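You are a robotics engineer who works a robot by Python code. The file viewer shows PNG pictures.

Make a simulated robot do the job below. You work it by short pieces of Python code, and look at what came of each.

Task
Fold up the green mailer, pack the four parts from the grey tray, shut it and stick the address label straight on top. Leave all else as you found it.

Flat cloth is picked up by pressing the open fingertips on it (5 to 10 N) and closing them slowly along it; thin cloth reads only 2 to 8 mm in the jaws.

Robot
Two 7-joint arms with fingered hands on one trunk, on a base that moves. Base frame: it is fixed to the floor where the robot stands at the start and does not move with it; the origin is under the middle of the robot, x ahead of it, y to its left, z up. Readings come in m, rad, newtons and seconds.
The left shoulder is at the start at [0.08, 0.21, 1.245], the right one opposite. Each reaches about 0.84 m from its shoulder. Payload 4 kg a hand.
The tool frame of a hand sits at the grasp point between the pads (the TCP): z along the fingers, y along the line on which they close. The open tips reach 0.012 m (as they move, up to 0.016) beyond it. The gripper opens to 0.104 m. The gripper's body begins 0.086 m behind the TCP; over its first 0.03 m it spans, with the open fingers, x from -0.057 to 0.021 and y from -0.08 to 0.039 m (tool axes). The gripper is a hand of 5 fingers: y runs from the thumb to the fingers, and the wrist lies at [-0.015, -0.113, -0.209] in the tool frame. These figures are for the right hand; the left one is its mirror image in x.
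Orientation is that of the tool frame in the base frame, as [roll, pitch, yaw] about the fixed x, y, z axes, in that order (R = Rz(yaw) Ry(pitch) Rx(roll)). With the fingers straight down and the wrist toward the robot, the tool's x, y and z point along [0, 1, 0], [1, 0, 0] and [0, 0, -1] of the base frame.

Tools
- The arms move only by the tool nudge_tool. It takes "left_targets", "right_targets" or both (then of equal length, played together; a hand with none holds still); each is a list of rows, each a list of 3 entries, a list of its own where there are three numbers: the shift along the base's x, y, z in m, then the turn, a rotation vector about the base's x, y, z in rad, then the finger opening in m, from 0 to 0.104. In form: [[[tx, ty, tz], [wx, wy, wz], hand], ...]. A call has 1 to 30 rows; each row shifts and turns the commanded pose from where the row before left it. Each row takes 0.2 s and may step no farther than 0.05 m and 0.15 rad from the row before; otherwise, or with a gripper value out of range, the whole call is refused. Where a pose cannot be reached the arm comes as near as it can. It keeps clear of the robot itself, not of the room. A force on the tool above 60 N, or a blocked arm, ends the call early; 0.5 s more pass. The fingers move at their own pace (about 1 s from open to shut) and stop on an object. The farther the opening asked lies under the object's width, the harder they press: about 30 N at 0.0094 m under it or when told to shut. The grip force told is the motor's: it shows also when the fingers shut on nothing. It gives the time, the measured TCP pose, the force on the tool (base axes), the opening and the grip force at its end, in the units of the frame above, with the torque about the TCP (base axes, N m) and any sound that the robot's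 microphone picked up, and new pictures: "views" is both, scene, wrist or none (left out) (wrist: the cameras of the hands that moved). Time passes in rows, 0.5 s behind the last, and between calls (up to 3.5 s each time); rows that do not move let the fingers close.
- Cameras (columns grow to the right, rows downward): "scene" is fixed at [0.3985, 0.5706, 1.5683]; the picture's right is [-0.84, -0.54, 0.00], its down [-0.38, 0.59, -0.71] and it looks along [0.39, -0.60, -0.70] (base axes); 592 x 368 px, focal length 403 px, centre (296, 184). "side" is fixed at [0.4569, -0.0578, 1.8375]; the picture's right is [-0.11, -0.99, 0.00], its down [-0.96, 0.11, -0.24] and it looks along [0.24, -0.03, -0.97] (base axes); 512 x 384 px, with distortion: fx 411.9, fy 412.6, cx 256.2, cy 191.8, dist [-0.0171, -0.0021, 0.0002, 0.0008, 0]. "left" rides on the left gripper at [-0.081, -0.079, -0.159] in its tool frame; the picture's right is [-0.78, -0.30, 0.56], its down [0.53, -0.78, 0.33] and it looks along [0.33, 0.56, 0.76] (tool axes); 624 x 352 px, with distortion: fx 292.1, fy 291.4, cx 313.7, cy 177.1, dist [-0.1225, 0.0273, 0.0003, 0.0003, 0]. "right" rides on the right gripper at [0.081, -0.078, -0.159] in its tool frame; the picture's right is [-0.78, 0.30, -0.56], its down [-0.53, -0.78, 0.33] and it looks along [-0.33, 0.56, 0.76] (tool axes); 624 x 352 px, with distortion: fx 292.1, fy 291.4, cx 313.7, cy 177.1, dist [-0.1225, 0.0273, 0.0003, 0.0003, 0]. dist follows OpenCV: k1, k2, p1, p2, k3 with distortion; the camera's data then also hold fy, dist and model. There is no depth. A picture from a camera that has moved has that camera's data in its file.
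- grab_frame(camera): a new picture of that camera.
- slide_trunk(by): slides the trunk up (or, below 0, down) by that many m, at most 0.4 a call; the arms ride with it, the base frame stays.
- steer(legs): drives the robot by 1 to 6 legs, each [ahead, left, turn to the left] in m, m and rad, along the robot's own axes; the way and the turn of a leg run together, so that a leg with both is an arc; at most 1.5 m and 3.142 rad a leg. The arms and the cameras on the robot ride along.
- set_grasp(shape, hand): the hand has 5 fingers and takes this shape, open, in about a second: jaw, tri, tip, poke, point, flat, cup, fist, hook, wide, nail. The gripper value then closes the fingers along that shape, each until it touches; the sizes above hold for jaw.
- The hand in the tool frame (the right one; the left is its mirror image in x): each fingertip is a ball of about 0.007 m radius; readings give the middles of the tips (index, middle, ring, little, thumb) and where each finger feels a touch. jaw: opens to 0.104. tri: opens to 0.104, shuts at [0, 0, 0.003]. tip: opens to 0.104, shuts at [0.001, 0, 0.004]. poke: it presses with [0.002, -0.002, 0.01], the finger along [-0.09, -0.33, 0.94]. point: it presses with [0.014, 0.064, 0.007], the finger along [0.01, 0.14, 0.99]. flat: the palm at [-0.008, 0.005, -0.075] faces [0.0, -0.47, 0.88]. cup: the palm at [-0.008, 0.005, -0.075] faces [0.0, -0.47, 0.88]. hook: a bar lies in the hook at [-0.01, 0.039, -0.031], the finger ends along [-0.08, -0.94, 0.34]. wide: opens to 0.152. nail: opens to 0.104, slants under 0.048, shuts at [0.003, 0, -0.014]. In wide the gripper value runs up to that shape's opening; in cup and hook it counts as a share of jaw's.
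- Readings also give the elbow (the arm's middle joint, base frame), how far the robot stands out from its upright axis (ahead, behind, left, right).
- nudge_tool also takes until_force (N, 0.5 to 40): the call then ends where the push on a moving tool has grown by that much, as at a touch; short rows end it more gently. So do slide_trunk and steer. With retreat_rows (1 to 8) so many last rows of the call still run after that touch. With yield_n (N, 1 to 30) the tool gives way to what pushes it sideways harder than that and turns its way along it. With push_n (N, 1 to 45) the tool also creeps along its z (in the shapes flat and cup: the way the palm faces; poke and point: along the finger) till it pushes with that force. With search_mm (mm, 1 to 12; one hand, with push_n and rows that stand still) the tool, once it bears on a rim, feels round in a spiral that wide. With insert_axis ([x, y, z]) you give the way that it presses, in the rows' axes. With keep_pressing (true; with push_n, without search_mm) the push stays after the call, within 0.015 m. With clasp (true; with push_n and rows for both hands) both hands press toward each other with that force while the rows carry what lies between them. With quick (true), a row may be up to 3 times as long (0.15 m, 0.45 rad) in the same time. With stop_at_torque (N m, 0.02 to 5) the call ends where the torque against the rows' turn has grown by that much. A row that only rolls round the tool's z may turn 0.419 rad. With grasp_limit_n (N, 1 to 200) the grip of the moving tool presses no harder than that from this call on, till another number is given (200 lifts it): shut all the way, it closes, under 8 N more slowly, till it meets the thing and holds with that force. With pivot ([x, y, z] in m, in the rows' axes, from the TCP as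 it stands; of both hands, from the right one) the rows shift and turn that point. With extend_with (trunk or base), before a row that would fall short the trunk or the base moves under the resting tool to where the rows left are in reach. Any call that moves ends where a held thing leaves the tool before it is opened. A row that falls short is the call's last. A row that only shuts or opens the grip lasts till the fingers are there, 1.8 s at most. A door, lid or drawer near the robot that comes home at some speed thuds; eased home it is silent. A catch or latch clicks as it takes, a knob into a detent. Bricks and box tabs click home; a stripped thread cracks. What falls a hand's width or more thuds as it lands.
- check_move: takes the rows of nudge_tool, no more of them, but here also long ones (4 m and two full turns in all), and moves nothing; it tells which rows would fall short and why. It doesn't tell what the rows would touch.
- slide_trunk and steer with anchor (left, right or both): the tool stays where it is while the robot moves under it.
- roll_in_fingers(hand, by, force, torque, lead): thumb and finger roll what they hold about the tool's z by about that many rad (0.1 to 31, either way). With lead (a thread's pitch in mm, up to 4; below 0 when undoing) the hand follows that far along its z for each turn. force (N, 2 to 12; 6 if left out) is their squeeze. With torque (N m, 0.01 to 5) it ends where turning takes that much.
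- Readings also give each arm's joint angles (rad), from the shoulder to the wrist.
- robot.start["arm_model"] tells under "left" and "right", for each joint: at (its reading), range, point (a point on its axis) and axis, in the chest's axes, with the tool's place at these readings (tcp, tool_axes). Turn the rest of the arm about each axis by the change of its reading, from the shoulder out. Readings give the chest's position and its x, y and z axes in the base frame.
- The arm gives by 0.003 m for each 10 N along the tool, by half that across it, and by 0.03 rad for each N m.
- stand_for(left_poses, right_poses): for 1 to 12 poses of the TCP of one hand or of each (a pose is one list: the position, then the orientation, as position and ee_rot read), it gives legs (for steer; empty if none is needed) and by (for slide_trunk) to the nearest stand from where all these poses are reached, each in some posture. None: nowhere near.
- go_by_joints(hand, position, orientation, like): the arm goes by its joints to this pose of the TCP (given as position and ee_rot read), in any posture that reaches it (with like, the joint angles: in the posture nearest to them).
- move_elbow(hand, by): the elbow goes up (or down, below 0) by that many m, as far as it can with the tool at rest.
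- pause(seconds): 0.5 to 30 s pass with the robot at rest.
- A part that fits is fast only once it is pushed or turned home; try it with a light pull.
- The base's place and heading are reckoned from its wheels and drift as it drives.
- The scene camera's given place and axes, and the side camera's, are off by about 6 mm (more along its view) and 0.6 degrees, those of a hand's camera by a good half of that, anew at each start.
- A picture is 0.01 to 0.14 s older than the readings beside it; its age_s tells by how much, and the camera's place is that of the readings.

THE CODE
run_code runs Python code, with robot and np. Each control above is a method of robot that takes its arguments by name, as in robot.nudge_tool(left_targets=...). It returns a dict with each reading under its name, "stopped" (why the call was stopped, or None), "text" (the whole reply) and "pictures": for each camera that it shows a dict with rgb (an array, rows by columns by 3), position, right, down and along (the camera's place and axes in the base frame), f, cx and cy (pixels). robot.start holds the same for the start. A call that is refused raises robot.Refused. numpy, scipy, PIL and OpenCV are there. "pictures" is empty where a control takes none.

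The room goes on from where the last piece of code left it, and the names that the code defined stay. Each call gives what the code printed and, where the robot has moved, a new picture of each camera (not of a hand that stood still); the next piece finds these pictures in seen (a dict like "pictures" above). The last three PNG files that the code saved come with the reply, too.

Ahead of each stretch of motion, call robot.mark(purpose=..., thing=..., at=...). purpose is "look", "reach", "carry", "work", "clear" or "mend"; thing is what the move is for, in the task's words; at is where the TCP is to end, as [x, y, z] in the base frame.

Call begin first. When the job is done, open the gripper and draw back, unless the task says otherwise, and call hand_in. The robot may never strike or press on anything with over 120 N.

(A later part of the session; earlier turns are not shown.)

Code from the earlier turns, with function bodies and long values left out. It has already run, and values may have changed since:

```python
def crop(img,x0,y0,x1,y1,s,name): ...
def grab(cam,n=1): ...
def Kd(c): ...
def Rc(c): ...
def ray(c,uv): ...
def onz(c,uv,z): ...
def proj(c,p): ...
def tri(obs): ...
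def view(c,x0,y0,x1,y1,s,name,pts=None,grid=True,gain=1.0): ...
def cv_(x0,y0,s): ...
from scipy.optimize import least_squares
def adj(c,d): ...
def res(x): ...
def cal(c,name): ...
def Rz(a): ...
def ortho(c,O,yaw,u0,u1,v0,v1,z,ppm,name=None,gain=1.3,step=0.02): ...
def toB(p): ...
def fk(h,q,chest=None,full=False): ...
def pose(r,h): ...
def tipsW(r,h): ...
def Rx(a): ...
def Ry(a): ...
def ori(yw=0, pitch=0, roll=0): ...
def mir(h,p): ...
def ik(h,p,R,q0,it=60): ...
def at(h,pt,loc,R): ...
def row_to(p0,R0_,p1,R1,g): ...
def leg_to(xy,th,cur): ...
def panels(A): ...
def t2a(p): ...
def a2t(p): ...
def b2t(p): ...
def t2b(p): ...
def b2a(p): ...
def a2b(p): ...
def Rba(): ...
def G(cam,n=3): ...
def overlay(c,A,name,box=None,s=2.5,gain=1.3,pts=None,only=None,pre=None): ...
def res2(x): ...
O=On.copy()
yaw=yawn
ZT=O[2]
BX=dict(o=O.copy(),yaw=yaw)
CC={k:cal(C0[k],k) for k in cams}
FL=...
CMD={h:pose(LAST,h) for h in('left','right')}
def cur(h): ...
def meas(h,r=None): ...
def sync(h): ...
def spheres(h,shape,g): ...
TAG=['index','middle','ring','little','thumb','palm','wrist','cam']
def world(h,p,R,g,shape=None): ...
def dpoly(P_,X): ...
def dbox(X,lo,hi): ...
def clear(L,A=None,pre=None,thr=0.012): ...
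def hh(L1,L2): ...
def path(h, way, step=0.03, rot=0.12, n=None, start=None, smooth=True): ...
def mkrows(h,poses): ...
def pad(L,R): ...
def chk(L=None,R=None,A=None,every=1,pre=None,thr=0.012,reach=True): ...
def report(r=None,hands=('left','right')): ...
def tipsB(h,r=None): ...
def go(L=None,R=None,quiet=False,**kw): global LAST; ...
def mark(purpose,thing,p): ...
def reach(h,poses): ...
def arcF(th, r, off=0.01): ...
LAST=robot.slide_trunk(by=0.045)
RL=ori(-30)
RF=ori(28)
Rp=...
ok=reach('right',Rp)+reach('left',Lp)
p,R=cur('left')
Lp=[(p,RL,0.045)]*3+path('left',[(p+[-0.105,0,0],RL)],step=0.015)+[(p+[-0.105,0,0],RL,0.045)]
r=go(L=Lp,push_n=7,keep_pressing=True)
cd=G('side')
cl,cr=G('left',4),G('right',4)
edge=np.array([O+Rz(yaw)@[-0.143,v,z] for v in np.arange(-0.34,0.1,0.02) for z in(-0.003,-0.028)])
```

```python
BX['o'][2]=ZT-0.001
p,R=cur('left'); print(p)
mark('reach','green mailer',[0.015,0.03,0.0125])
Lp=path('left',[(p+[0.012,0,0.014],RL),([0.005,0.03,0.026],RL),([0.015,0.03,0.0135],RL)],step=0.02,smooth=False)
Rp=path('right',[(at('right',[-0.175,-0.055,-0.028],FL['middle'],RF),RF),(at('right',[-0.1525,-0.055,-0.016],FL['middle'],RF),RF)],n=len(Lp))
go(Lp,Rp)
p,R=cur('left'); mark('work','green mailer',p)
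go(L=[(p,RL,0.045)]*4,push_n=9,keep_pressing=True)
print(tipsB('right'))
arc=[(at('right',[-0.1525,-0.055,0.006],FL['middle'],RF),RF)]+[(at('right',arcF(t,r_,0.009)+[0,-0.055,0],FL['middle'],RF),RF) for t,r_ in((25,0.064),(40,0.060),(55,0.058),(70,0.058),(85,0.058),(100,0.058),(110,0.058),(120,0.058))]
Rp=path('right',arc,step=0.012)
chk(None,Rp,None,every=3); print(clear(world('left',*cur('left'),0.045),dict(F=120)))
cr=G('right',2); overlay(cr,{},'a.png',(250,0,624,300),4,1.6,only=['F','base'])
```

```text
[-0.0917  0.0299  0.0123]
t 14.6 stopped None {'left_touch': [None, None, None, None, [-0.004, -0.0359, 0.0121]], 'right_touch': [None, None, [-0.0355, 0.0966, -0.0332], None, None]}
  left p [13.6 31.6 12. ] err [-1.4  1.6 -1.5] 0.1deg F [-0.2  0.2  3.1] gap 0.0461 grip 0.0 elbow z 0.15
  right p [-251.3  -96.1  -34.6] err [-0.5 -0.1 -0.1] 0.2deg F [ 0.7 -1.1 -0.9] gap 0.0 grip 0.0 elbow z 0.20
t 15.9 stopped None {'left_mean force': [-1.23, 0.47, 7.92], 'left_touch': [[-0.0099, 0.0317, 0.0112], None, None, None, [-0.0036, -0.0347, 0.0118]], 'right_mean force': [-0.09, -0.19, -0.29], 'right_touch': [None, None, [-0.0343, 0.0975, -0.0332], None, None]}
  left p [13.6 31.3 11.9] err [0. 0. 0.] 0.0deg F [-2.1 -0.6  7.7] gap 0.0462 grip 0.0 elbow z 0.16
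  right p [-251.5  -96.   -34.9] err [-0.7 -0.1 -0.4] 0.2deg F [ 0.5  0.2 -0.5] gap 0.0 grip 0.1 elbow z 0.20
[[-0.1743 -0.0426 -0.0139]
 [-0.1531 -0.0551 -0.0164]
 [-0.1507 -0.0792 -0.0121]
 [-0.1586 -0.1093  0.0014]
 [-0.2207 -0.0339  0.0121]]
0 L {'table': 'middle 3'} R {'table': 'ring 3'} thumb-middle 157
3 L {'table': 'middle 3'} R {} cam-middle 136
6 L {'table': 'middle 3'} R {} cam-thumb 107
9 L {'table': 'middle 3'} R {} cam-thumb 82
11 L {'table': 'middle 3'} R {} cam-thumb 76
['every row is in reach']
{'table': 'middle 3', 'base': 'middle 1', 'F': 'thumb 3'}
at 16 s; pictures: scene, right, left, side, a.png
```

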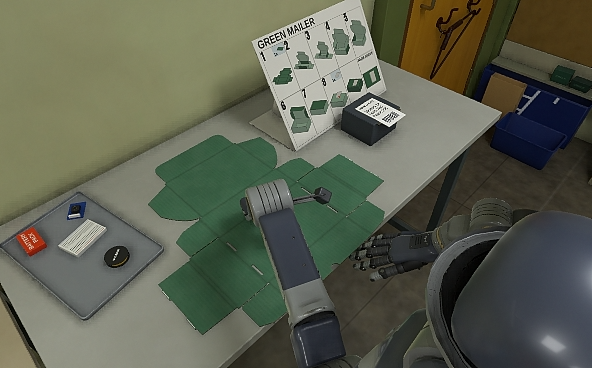

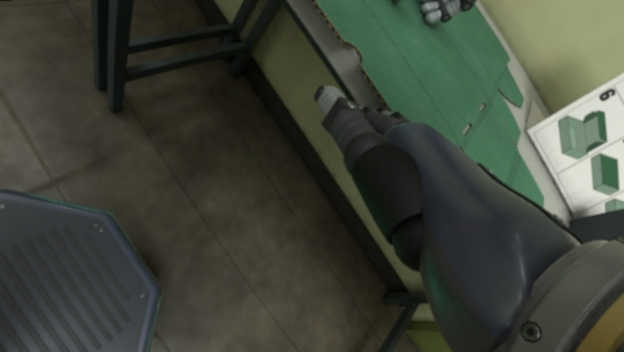

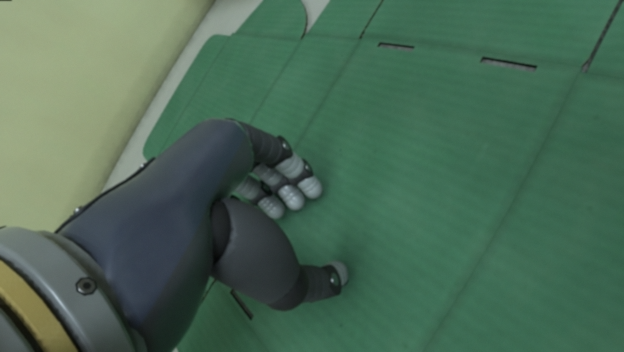

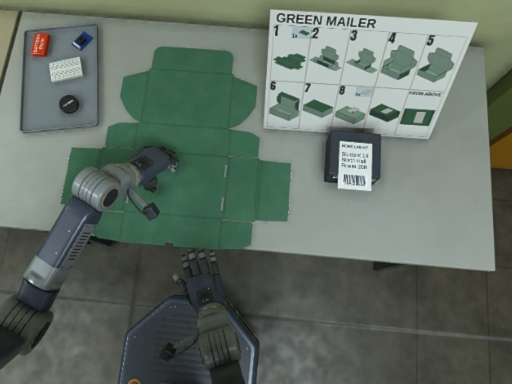

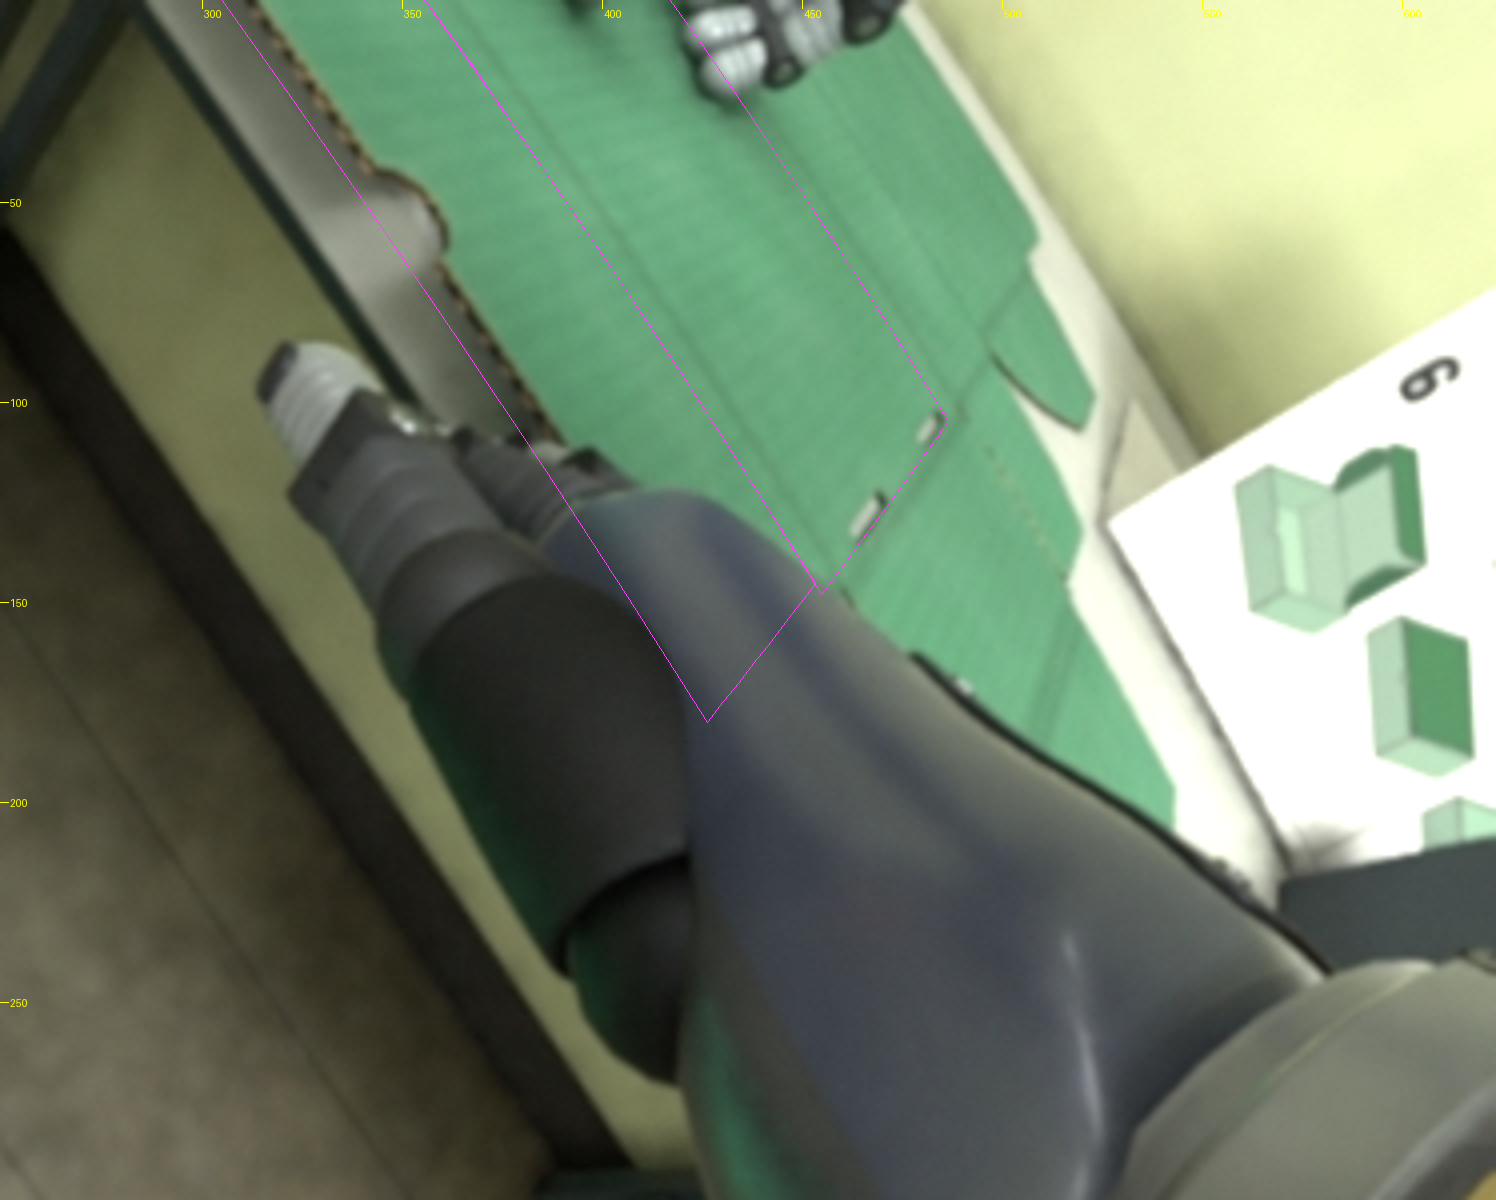

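```python
def green(c):
    a=c['rgb'].astype(np.float32); return (a[...,1]-0.5*(a[...,0]+a[...,2]))/(a.sum(2)/3+15)
from scipy.ndimage import map_coordinates
def fitflat(c,pts_n,x0=(0,0,0),rng=0.008):
    # pts_n: (point, outward normal) on the outline, box frame; finds the green border along each normal
    gm=green(c); x=np.array(x0,float)
    for it in range(3):
        A=[];b=[]
        for p,n in pts_n:
            Rr=Rz(x[2]); q=Rr@p+[x[0],x[1],0]; m=Rr@n; ts=np.linspace(-rng,rng,33)
            uv=proj(c,b2t(q+ts[:,None]*m)); v=map_coordinates(gm,[uv[:,1],uv[:,0]],order=1,cval=np.nan)
            if not(v[:5].mean()>0.2 and v[-5:].mean()<0.12): continue
            mid=(v[:5].mean()+v[-5:].mean())/2; i=np.argmax(v<mid)
            t=ts[i-1]+(ts[i]-ts[i-1])*(v[i-1]-mid)/(v[i-1]-v[i])
            A.append([m[0],m[1],-m[0]*q[1]+m[1]*q[0]]); b.append(t)
        A=np.array(A);b=np.array(b); s=least_squares(lambda d:(A@d-b)*1000,np.zeros(3),loss='soft_l1',f_scale=0.7); x+=s.x
    return x,len(b),float(np.sqrt(np.mean(s.fun**2)))
def seg(a,b,n,k=8): return [(np.array([*(np.array(a)+(np.array(b)-np.array(a))*t)/1000,0]),np.array([*n,0.])) for t in np.linspace(0,1,k)]
OUT_side=sum([seg((-20,s*278),(20,s*278),(0,s),4)+seg((75.5,s*212),(73.3,s*270),(1,0))+seg((-75.5,s*212),(-73.3,s*270),(-1,0)) for s in(1,-1)],[])
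OUT_far=seg((377,-80),(377,80),(1,0))+sum([seg((228,s*178),(272,s*178),(0,s))+seg((92,s*195),(130,s*195),(0,s)) for s in(1,-1)],[])
def applyB(x): BX['o']=b2t([x[0],x[1],0]); BX['yaw']+=x[2]
B0=dict(BX); BX.update(o=O.copy(),yaw=yaw); ref=fitflat(CC['side'],OUT_side+OUT_far); print('reference bias',ref); BX.update(B0)
cd=G('side'); f=fitflat(cd,OUT_side+OUT_far,rng=0.012); print(f)
applyB(f[0]-ref[0]); print(toB(BX['o']),np.degrees(BX['yaw']-yaw))
overlay(cd,{},'a.png',(50,30,310,270),5)
print(tipsB('right'))
```

```text
reference bias (array([-0.0003,  0.0008,  0.0008]), 80, 0.3750514903425632)
(array([0.0045, 0.0004, 0.013 ]), 73, 0.5450171957442019)
[ 0.0029 -0.0002 -0.001 ] 0.6993370531463168
[[-0.1795 -0.0399 -0.0139]
 [-0.1585 -0.0527 -0.0164]
 [-0.1563 -0.0768 -0.0121]
 [-0.1646 -0.1069  0.0014]
 [-0.2259 -0.0307  0.0121]]
at 16 s; pictures: a.png
```

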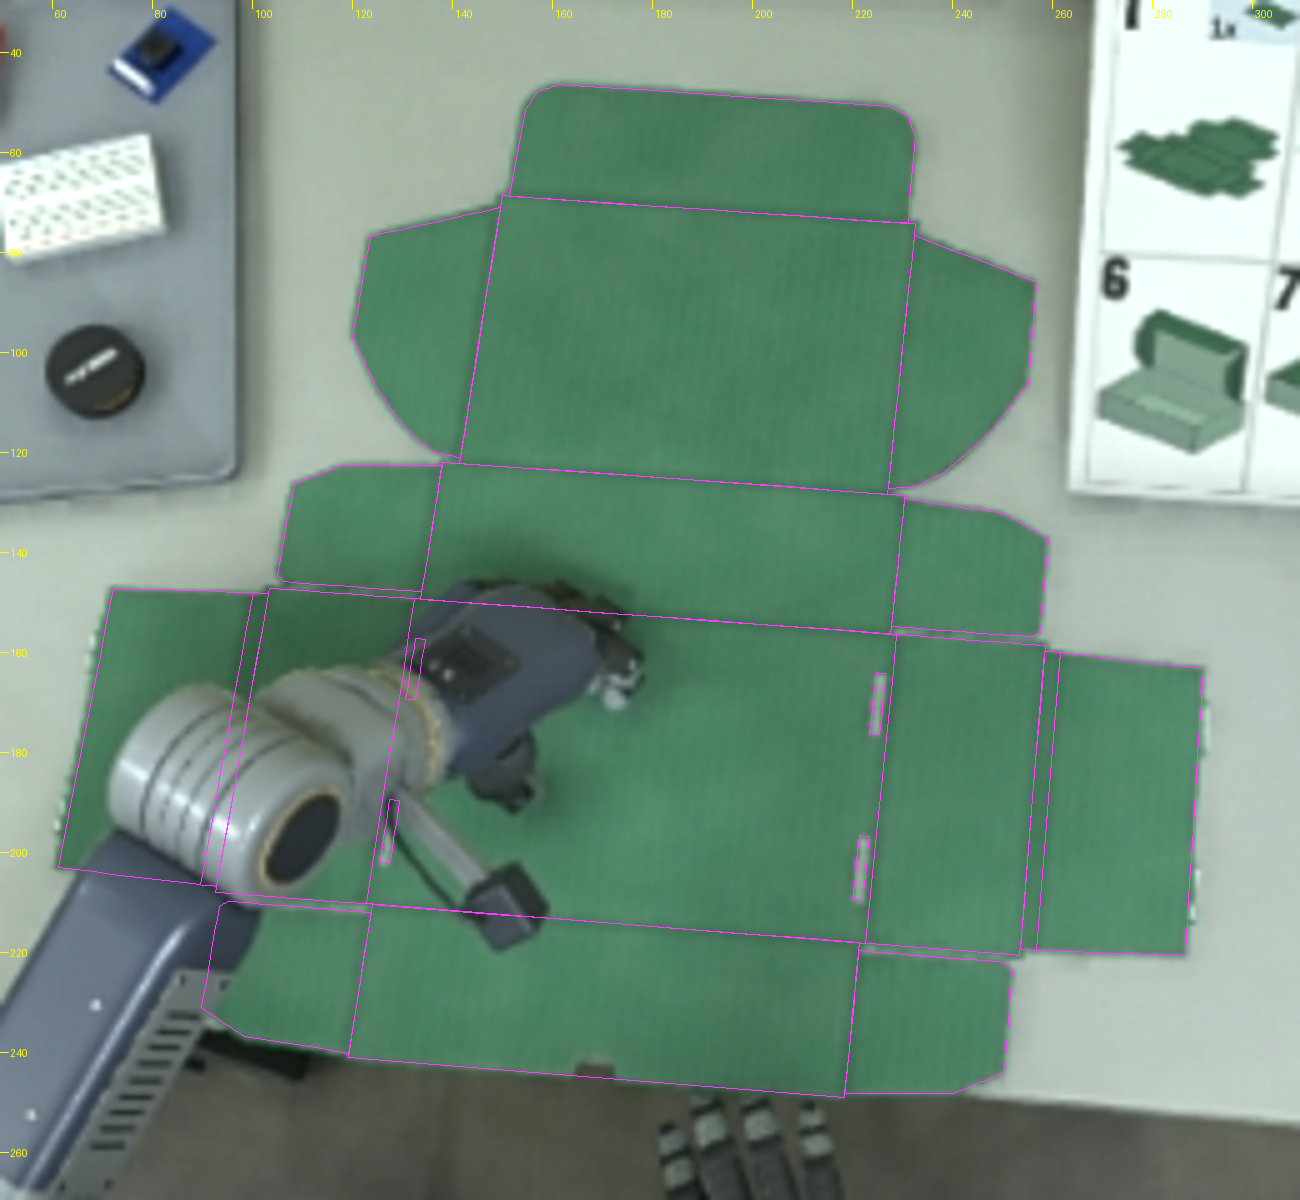

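```python
def push_sim(h,poses,A,key,names,dmax=60,every=1,shape=None,th=0.0012,pre=None,show=True):
    # turn hinge `key` on until the named panels no longer cut the hand
    A=dict(A)
    for i,(p,R,g) in enumerate(poses):
        L=world(h,p,R,g,shape); a0=A.get(key,0)
        for a in np.arange(a0,a0+dmax,1.0):
            A[key]=a; PP=panels(A); d=np.min([dpoly(pre(PP[n]) if pre else PP[n],L[:,:3]) for n in names],0)-L[:,3]-th
            if d.min()>-0.0005: break
        if show and(i%every==0 or i==len(poses)-1):
            per={TAG[t]:int(d[L[:,4]==t].min()*1000) for t in range(8) if d[L[:,4]==t].min()<0.012}
            print(i,key,a,per,{k:v for k,v in clear(L,A,pre,0.006).items() if k not in names})
    return A
rg=lambda pt,yw:(at('right',pt,FL['ring'],ori(yw)),ori(yw))
md=lambda pt,yw,pi=0,ro=0:(at('right',pt,FL['middle'],ori(yw,pi,ro)),ori(yw,pi,ro))
P1=path('right',[rg([-0.1553,-0.077,-0.002],23),rg([-0.154,-0.077,0.009],19)],step=0.005,smooth=False)
P2=path('right',[md(arcF(t,r_,0.009)+[0,-0.053,0],yw) for t,r_,yw in((22,0.066,12),(35,0.062,10),(50,0.060,10),(65,0.059,10),(80,0.058,12),(95,0.058,15),(108,0.058,18),(120,0.058,20))],step=0.013,start=P1[-1])
push_sim('right',P1+P2,{},'F',['F','eFr']); print(reach('right',P1+P2))
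```

```text
0 F 1.0 {'middle': 4, 'ring': 0, 'little': 3} {'table': 'ring 2'}
1 F 4.0 {'middle': 4, 'ring': 0, 'little': 3} {'table': 'ring 1'}
2 F 7.0 {'middle': 3, 'ring': 0, 'little': 4} {'table': 'middle 1'}
3 F 10.0 {'middle': 3, 'ring': 0, 'little': 5} {'table': 'middle -0'}
4 F 13.0 {'middle': 3, 'ring': 0, 'little': 6} {'table': 'middle 1'}
5 F 21.0 {'index': 11, 'middle': 2, 'ring': 0, 'little': 7} {}
6 F 29.0 {'index': 9, 'middle': 2, 'ring': 0, 'little': 8} {}
7 F 38.0 {'index': 8, 'middle': 0, 'ring': 0, 'little': 8} {}
8 F 49.0 {'index': 10, 'middle': 0, 'ring': 0, 'little': 9} {}
9 F 61.0 {'middle': 0, 'ring': 1} {}
10 F 73.0 {'middle': 0, 'ring': 2} {}
11 F 85.0 {'middle': 0, 'ring': 3} {}
12 F 96.0 {'middle': 0, 'ring': 3} {}
13 F 107.0 {'middle': 0, 'ring': 3} {}
14 F 118.0 {'middle': 0, 'ring': 4} {}
['every row is in reach']
at 16 s; pictures: scene, side
```

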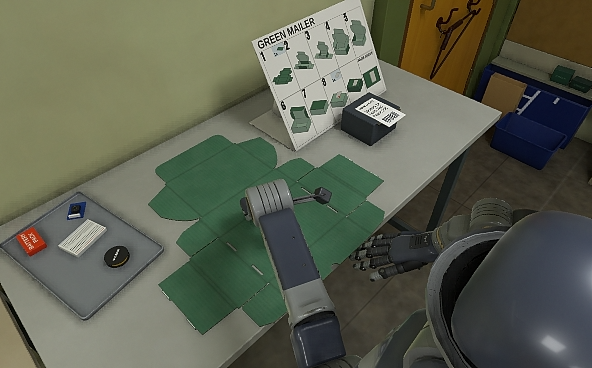

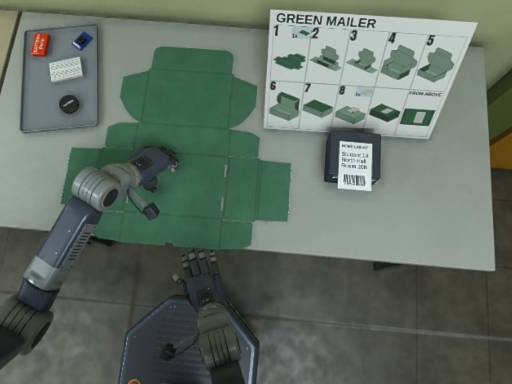

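```python
P1=path('right',[rg([-0.1556,-0.077,-0.002],25.5),rg([-0.154,-0.077,0.010],22)],step=0.006,smooth=False)
P2=path('right',[md(arcF(t,r_,0.009)+[0,-0.053,0],yw) for t,r_,yw in((22,0.066,13),(35,0.062,10),(50,0.060,10))],step=0.010,start=P1[-1])
mark('work','green mailer',P2[-1][0])
go(R=P1+P2+[P2[-1]]*2)
cs=G('scene',2); overlay(cs,dict(F=50),'a.png',(200,150,440,350),5,only=['F','eFr','eFl','base'])
```

```text
t 18.6 stopped None {'left_mean force': [2.47, -1.57, 8.34], 'left_touch': [None, None, None, None, [-0.0029, -0.0324, 0.0115]], 'right_mean force': [-0.11, 0.25, 0.26]}
  left p [10.  31.  12.2] err [ 0.7 -0.7  0.3] 0.4deg F [ 3.4 -1.7  7.8] gap 0.045 grip 0.0 elbow z 0.15
  right p [-230.6  -61.8   22.6] err [ 0.  -0.2  2.4] 0.3deg F [ 0.5 -0.2 -0.1] gap 0.0 grip 0.0 elbow z 0.18
at 19 s; pictures: scene, right, side, a.png
```

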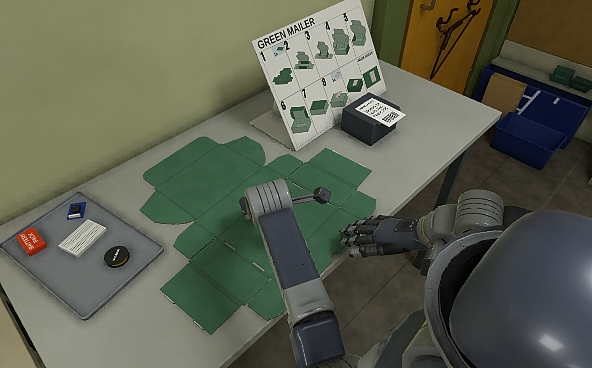

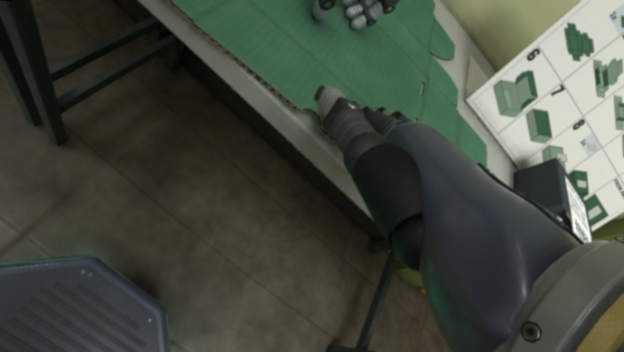

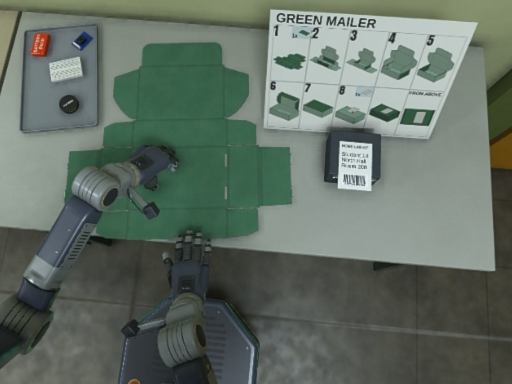

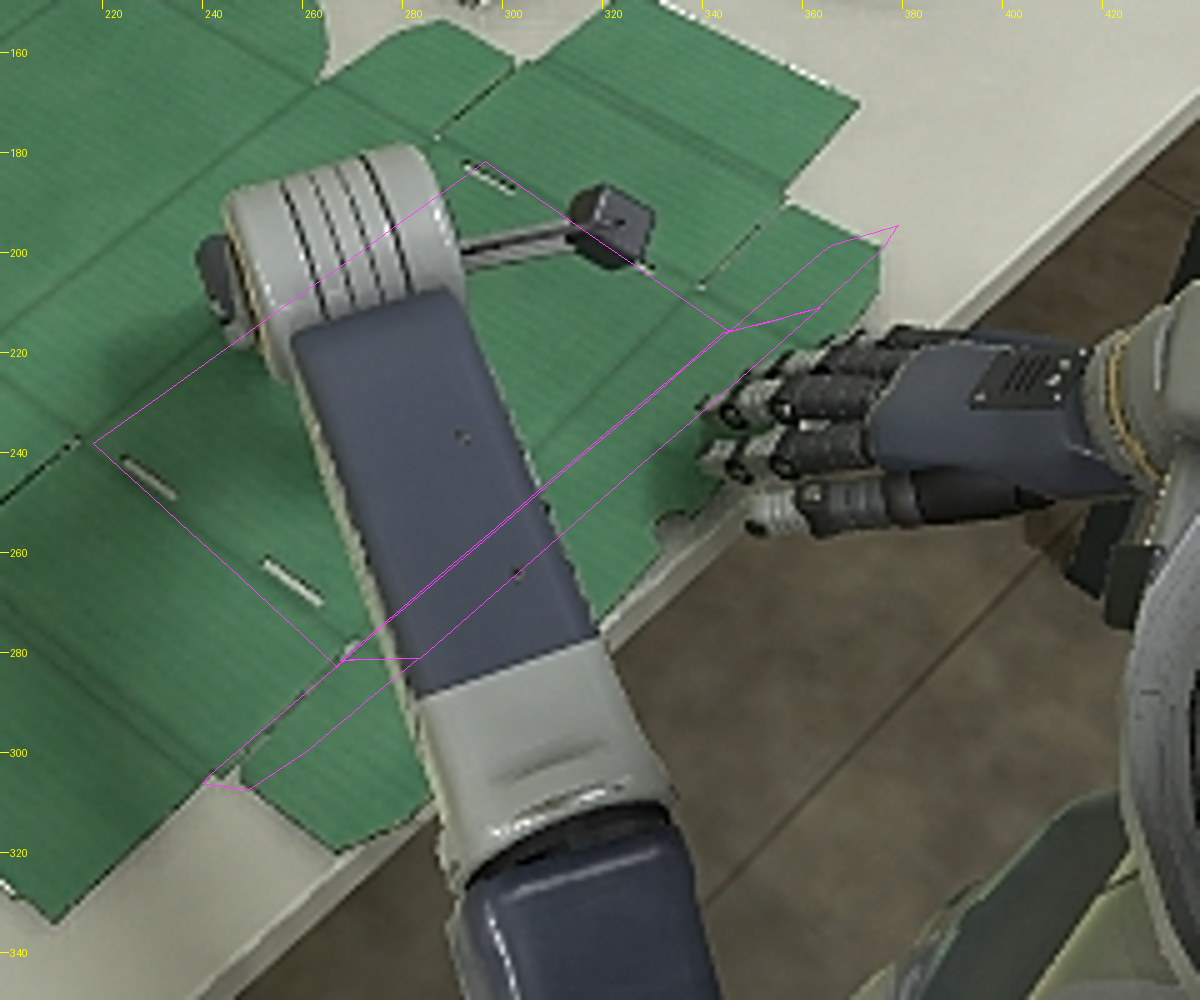

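```python
cd=G('side'); f=fitflat(cd,OUT_side+OUT_far,x0=(0.012,0.003,0.1),rng=0.014); print(f)
f=fitflat(cd,OUT_side+OUT_far,x0=f[0],rng=0.008); print(f)
applyB(f[0]-ref[0]); print(toB(BX['o']),np.degrees(BX['yaw']-yaw))
overlay(cd,{},'a.png',(50,30,310,270),5)
cr=G('right',3); overlay(cr,{},'b.png',(150,0,500,250),4,1.6,only=['F','base','eFl'])
cl=G('left',3); overlay(cl,{},'c.png')
print(tipsB('right'),tipsB('left'))
```

```text
(array([ 0.0162, -0.0015,  0.0972]), 71, 0.5681134928462845)
(array([ 0.0162, -0.0014,  0.097 ]), 72, 0.4795517630928352)
[ 0.0194 -0.0022 -0.001 ] 6.212552521085593
[[-0.1595 -0.017   0.0437]
 [-0.1458 -0.038   0.0425]
 [-0.1511 -0.0614  0.0462]
 [-0.1715 -0.0845  0.0589]
 [-0.1985  0.0099  0.0694]] [[ 0.0168  0.0116  0.0084]
 [ 0.0278  0.0241  0.0081]
 [ 0.0369  0.037   0.0125]
 [ 0.0475  0.0479  0.0242]
 [-0.0274  0.051   0.0085]]
at 19 s; pictures: a.png, b.png, c.png
```

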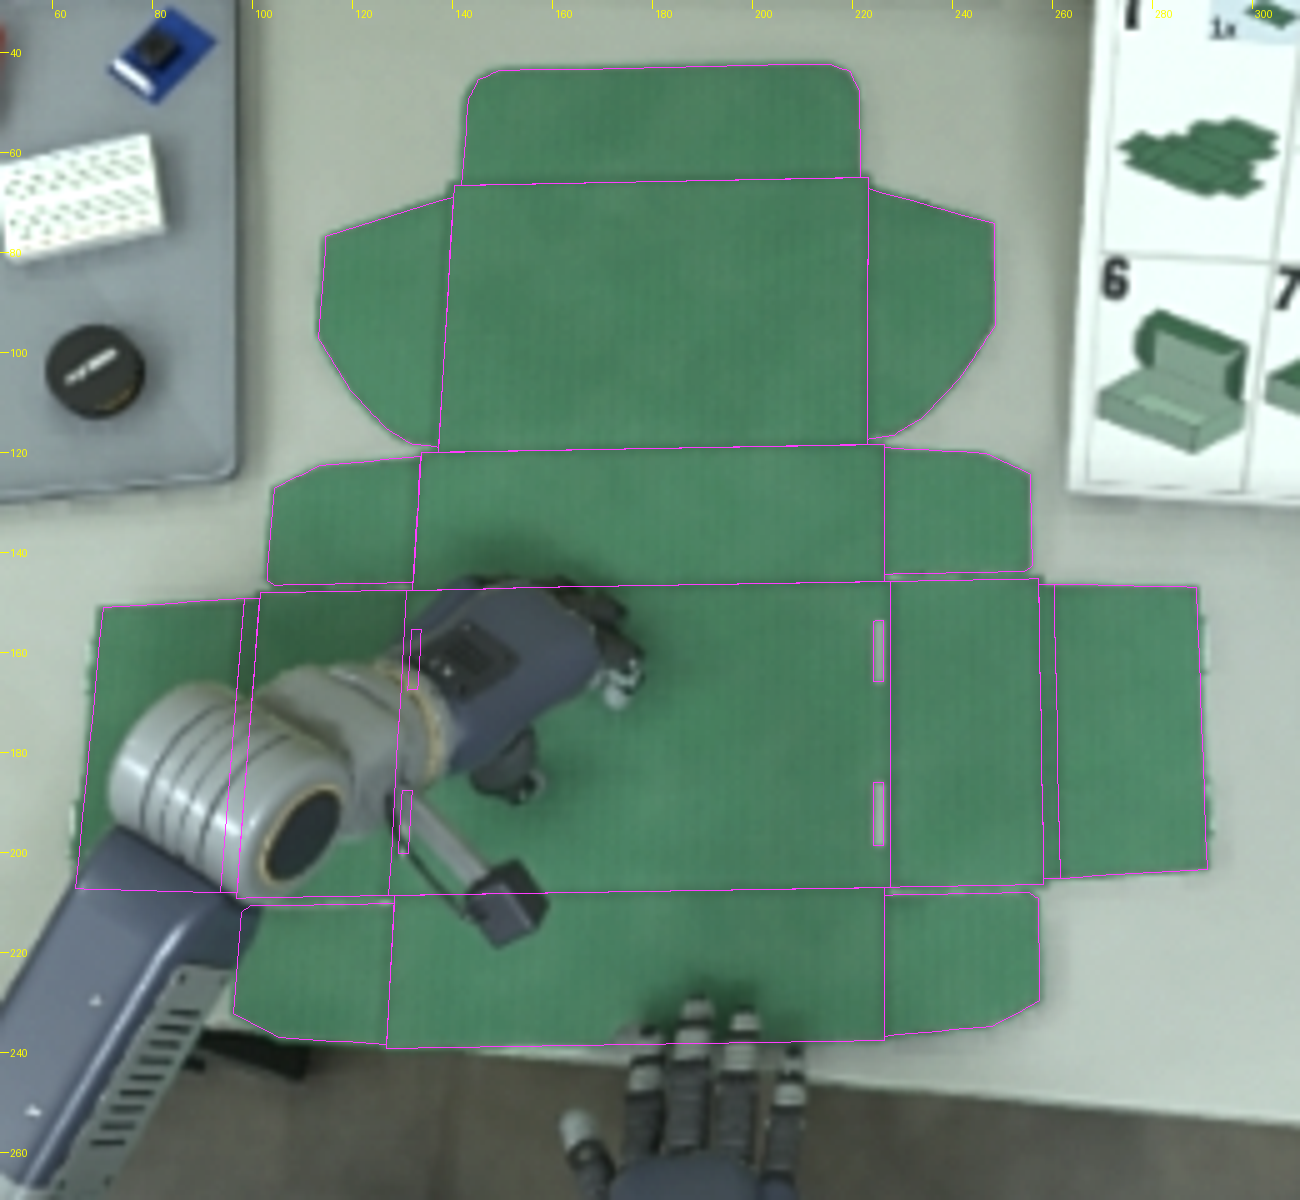

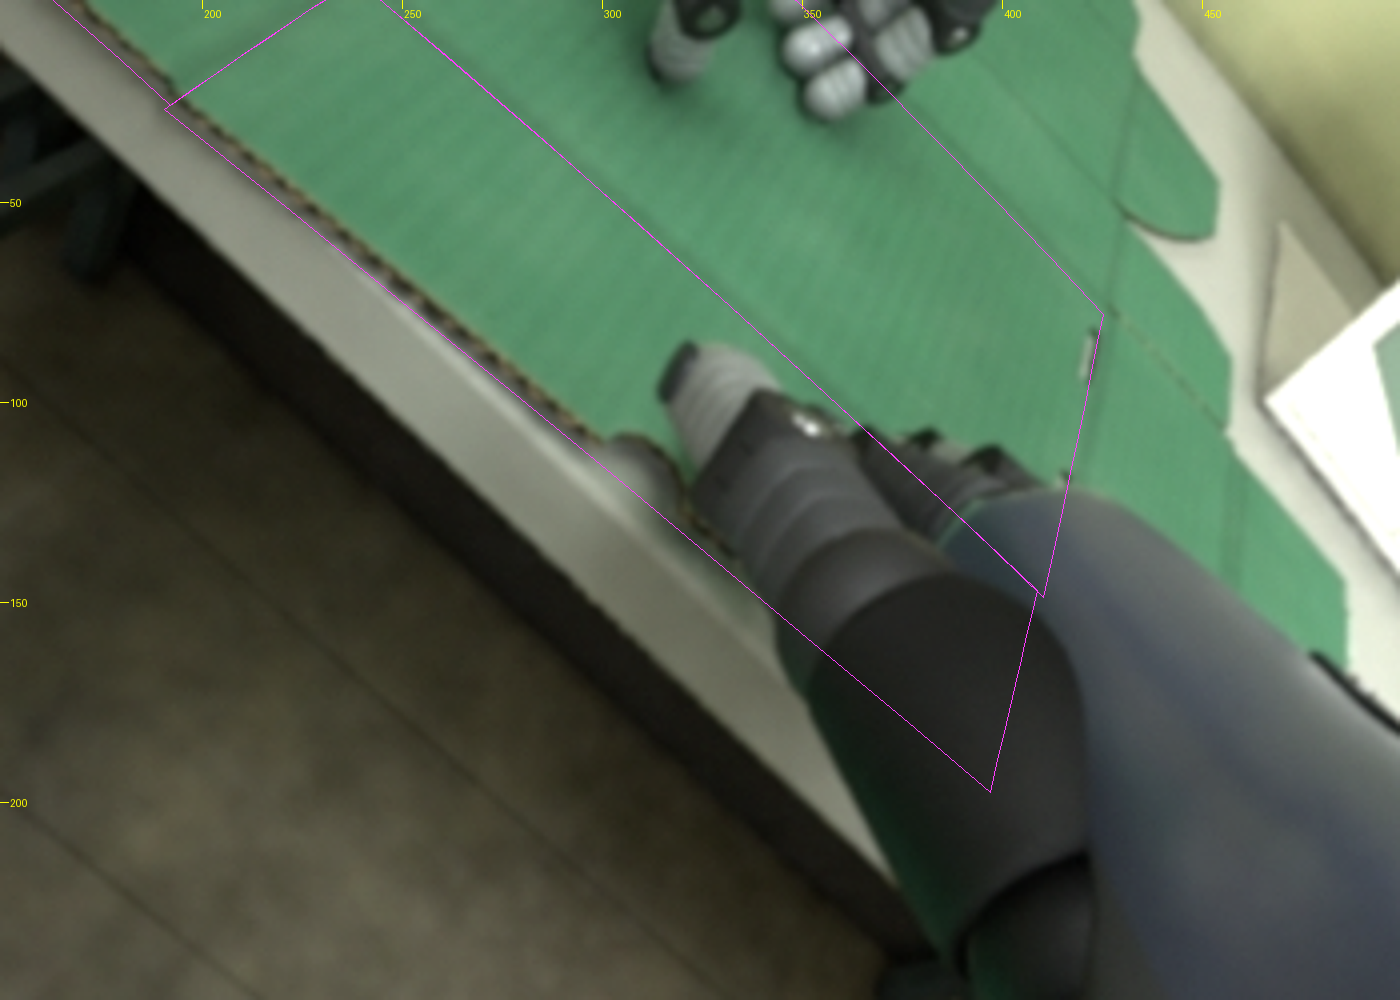

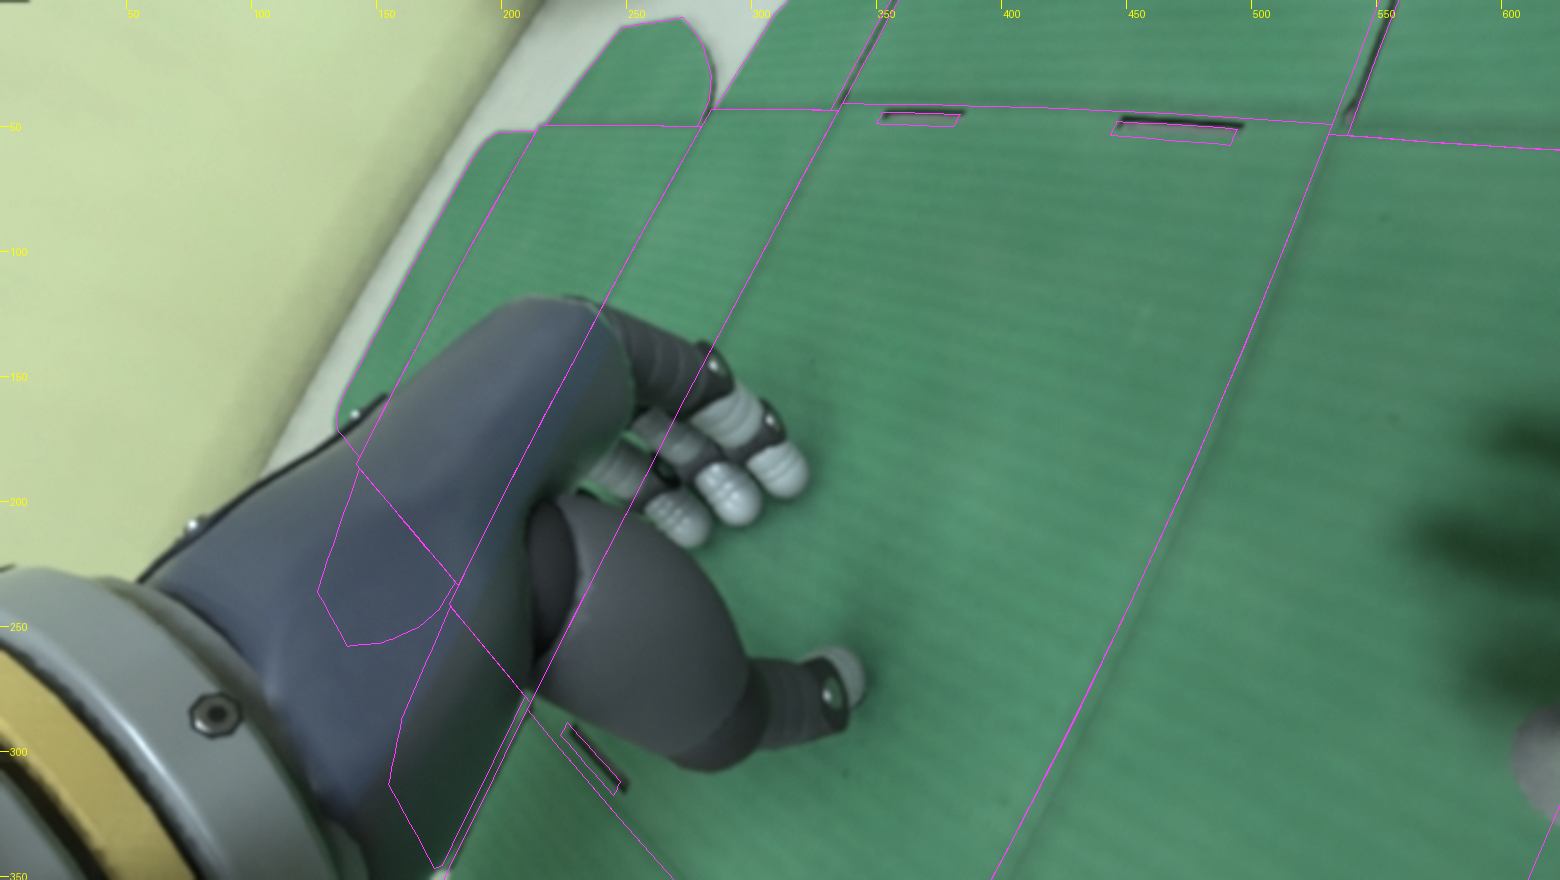

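```python
sync('left')
p,R=cur('left')
RL=ori(-60,-0.8)
Lp=path('left',[(p+[0,0.005,0.02],R),([-0.015,0.085,0.05],ori(-55),0.07)],step=0.015)
Rp=path('right',[md([-0.06,-0.035,0.04],14,5),md([0.008,-0.033,0.024],20,8),md([0.01,-0.033,0.012],20,8)],step=0.022)
chk(Lp,Rp,dict(F=4),every=2)
mark('mend','green mailer',Rp[-1][0])
go(Lp,Rp)
p,R=cur('right')
r=go(R=[(p,R,0.104)]*6,push_n=6); print(tipsB('right'))
```

```text
0 L {} R {} cam-palm 107
2 L {} R {} index-middle 106
4 L {} R {} index-index 84
6 L {} R {} index-index 63
8 L {} R {'table': 'middle 7', 'base': 'middle 5'} index-index 60
['every row is in reach']
t 21.5 stopped None {}
  left p [-15.6  84.   46.3] err [-0.6 -1.  -3.7] 0.5deg F [-0.7  1.2  0. ] gap 0.0694 grip 0.1 elbow z 0.16
  right p [-89.8 -57.1 -18.7] err [-0.1  1.5  2.3] 0.5deg F [ 0.  -0.2 -0.3] gap 0.0 grip 0.0 elbow z 0.14
t 23.2 stopped None {'left_mean force': [0.11, -0.13, -0.06], 'right_mean force': [-0.07, 0.16, 1.34], 'right_touch': [[0.0101, 0.0945, -0.0171], [-0.0103, 0.1066, -0.0154], None, None, None]}
  left p [-15.9  83.9  46.4] err [-0.9 -1.1 -3.6] 0.5deg F [-0.1  0.6 -0.5] gap 0.0694 grip 0.1 elbow z 0.16
  right p [-94.5 -60.2 -30.5] err [0. 0. 0.] 0.0deg F [-1.1  0.1  3.3] gap 0.0 grip 0.1 elbow z 0.14
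[[-0.014  -0.0183  0.0066]
 [ 0.0069 -0.0344  0.0062]
 [ 0.0049 -0.0602  0.0074]
 [-0.0102 -0.0886  0.0167]
 [-0.0625 -0.005   0.0242]]
at 23 s; pictures: scene, right, left, side
```

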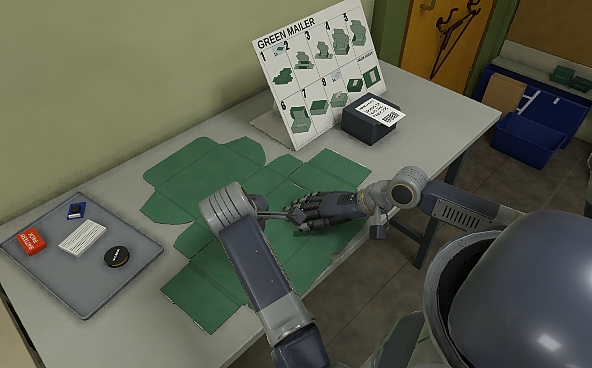

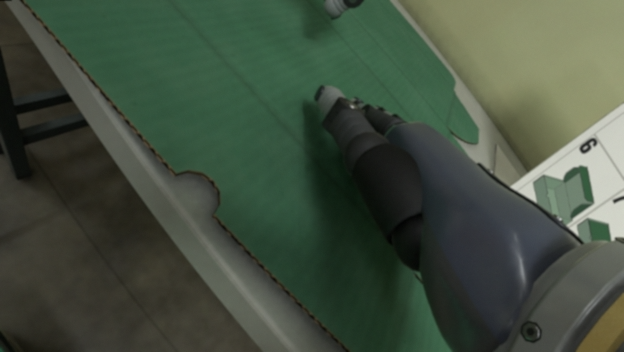

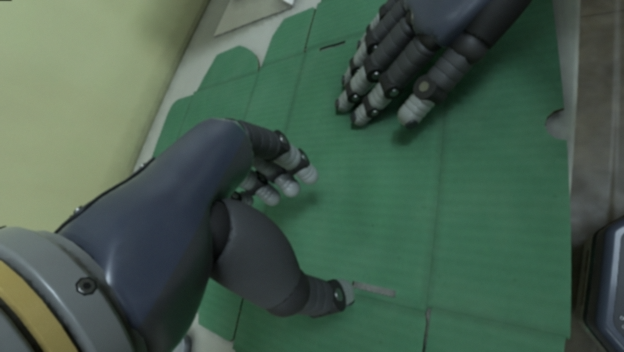

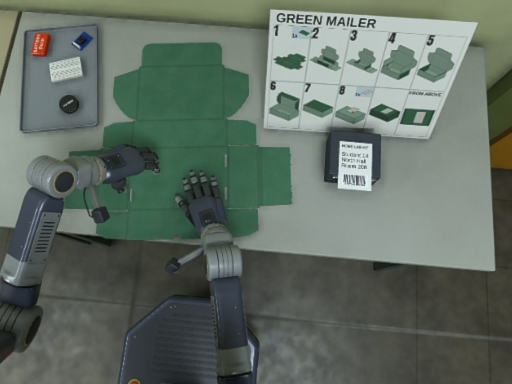

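```python
def sync(h,force=None):
    p,R=pose(LAST,h); F=np.array(force if force is not None else LAST.get(h+'_mean force',LAST[h+'_contact_force']),float)
    if np.linalg.norm(F)>2:
        z=R[:,2]; Fa=(F@z)*z; p=p-(3e-4*Fa+1.5e-4*(F-Fa))
    CMD[h]=(p,R)
sync('left'); sync('right')
goal_o=O+Rz(yaw)@[-0.106,0,-0.001]; dth=yaw-BX['yaw']; dsh=t2b(goal_o); print(dsh,np.degrees(dth))
def carried(p,R,t): return (Rz(dth*t)@p+dsh*t,Rz(dth*t)@R)
p,R=cur('right'); p=p+[0,0,-0.004]
ts=np.r_[0,0.03,np.linspace(0.1,0.9,9),0.97,1.0]
Rp=[(*carried(p,R,t),0.104) for t in ts]
Lp=path('left',[(*carried(np.array([-0.005,0.075,0.04]),RL,1),0.085)],n=len(Rp))
chk(Lp,Rp,None,every=6)
mark('carry','green mailer',Rp[-1][0])
go(Lp,Rp)
cd=G('side'); f=fitflat(cd,OUT_side+OUT_far,x0=(dsh[0],dsh[1],dth),rng=0.016); f=fitflat(cd,OUT_side+OUT_far,x0=f[0],rng=0.008); print(f)
applyB(f[0]-ref[0]); print(toB(BX['o']),np.degrees(BX['yaw']-yaw))
overlay(cd,{},'a.png',(40,50,310,310),5)
```

```text
[-0.1244  0.0158  0.    ] -6.212552521085593
0 L {} R {'table': 'middle -5'} index-index 64
6 L {} R {'table': 'middle -5'} index-index 57
12 L {} R {'table': 'middle -5'} index-index 53
['every row is in reach']
t 26.3 stopped None {'right_touch': [[0.0113, 0.0947, -0.0193], [-0.0101, 0.1068, -0.017], None, None, None]}
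  left p [-122.2   91.7   37.9] err [-0.9  0.8 -2.1] 0.3deg F [0.3 0.1 1. ] gap 0.0837 grip 0.0 elbow z 0.14
  right p [-222.4  -34.   -33.4] err [ 2.5 -0.1  1.1] 1.2deg F [ 1.8 -0.4  7.5] gap 0.0963 grip 0.1 elbow z 0.19
Traceback (most recent call last):
  File "code26", line 17, in <module>
    cd=G('side'); f=fitflat(cd,OUT_side+OUT_far,x0=(dsh[0],dsh[1],dth),rng=0.016); f=fitflat(cd,OUT_side+OUT_far,x0=f[0],rng=0.008); print(f)
                    ~~~~~~~^^^^^^^^^^^^^^^^^^^^^^^^^^^^^^^^^^^^^^^^^^^^^^^^^^^^^^
  File "code21", line 17, in fitflat
    A=np.array(A);b=np.array(b); s=least_squares(lambda d:(A@d-b)*1000,np.zeros(3),loss='soft_l1',f_scale=0.7); x+=s.x
                                   ~~~~~~~~~~~~~^^^^^^^^^^^^^^^^^^^^^^^^^^^^^^^^^^^^^^^^^^^^^^^^^^^^^^^^^^^^^^
  File "code21", line 17, in <lambda>
    A=np.array(A);b=np.array(b); s=least_squares(lambda d:(A@d-b)*1000,np.zeros(3),loss='soft_l1',f_scale=0.7); x+=s.x
                                                           ~^~
ValueError: matmul: Input operand 1 has a mismatch in its core dimension 0, with gufunc signature (n?,k),(k,m?)->(n?,m?) (size 3 is different from 0)
at 26 s; pictures: scene, right, left, side
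```

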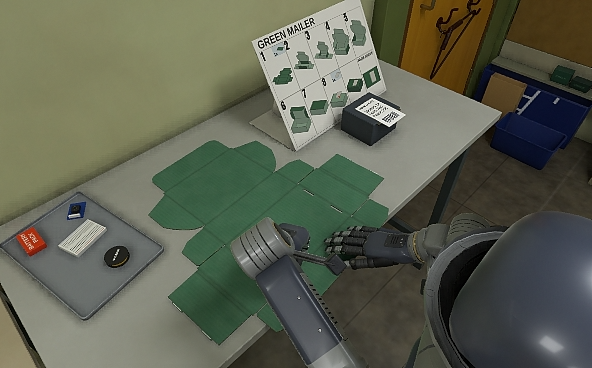

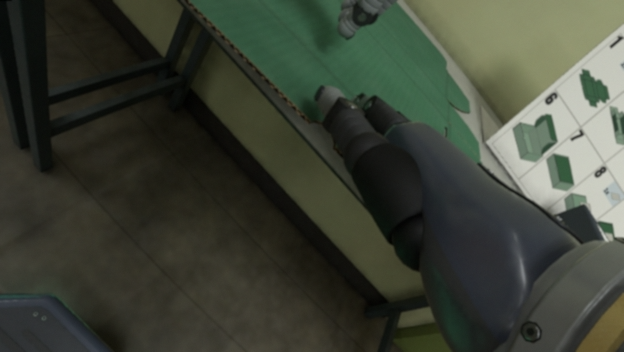

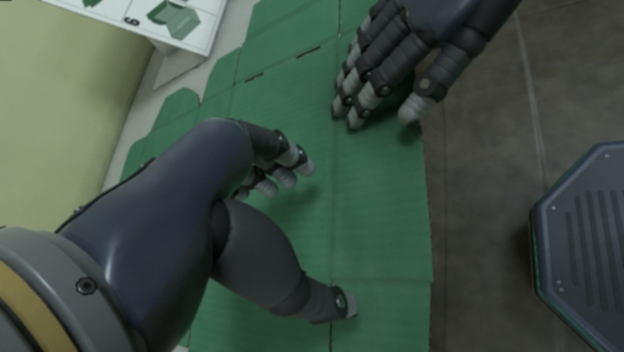

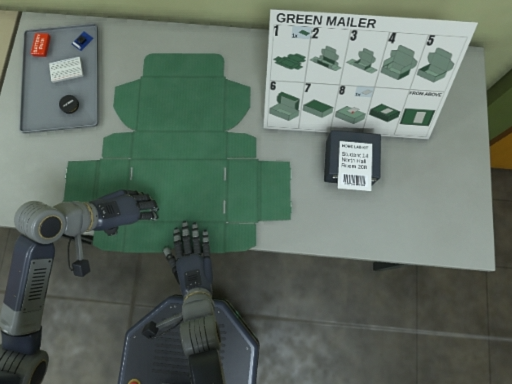

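```python
cd=G('side'); f=fitflat(cd,OUT_side+OUT_far,x0=(-0.032,0.003,0),rng=0.016); f=fitflat(cd,OUT_side+OUT_far,x0=f[0],rng=0.008); print(f)
applyB(f[0]-ref[0]); print(toB(BX['o']),np.degrees(BX['yaw']-yaw))
overlay(cd,{},'a.png',(40,40,310,280),5)
def edge_u(v):  # table edge in the box frame
    a=t2b(O+Rz(yaw)@[-0.143,0,0]); b=t2b(O+Rz(yaw)@[-0.143,0.1,0]); return a[0]+(b[0]-a[0])*(v-a[1])/(b[1]-a[1])
print([round(edge_u(v),4) for v in(-0.2,-0.1,0,0.1,0.2)]); print(tipsB('right'))
cl=G('left',3); overlay(cl,{},'c.png')
```

```text
(array([-0.0326,  0.0035, -0.022 ]), 72, 0.5070284473311909)
[-0.013  -0.0031 -0.001 ] 4.905778608619233
[np.float64(-0.1476), np.float64(-0.1391), np.float64(-0.1305), np.float64(-0.1219), np.float64(-0.1133)]
[[-0.1041 -0.0079  0.0076]
 [-0.0882 -0.0248  0.0054]
 [-0.0909 -0.0501  0.0065]
 [-0.1088 -0.0768  0.0154]
 [-0.1533  0.0111  0.0219]]
at 26 s; pictures: a.png, c.png
```

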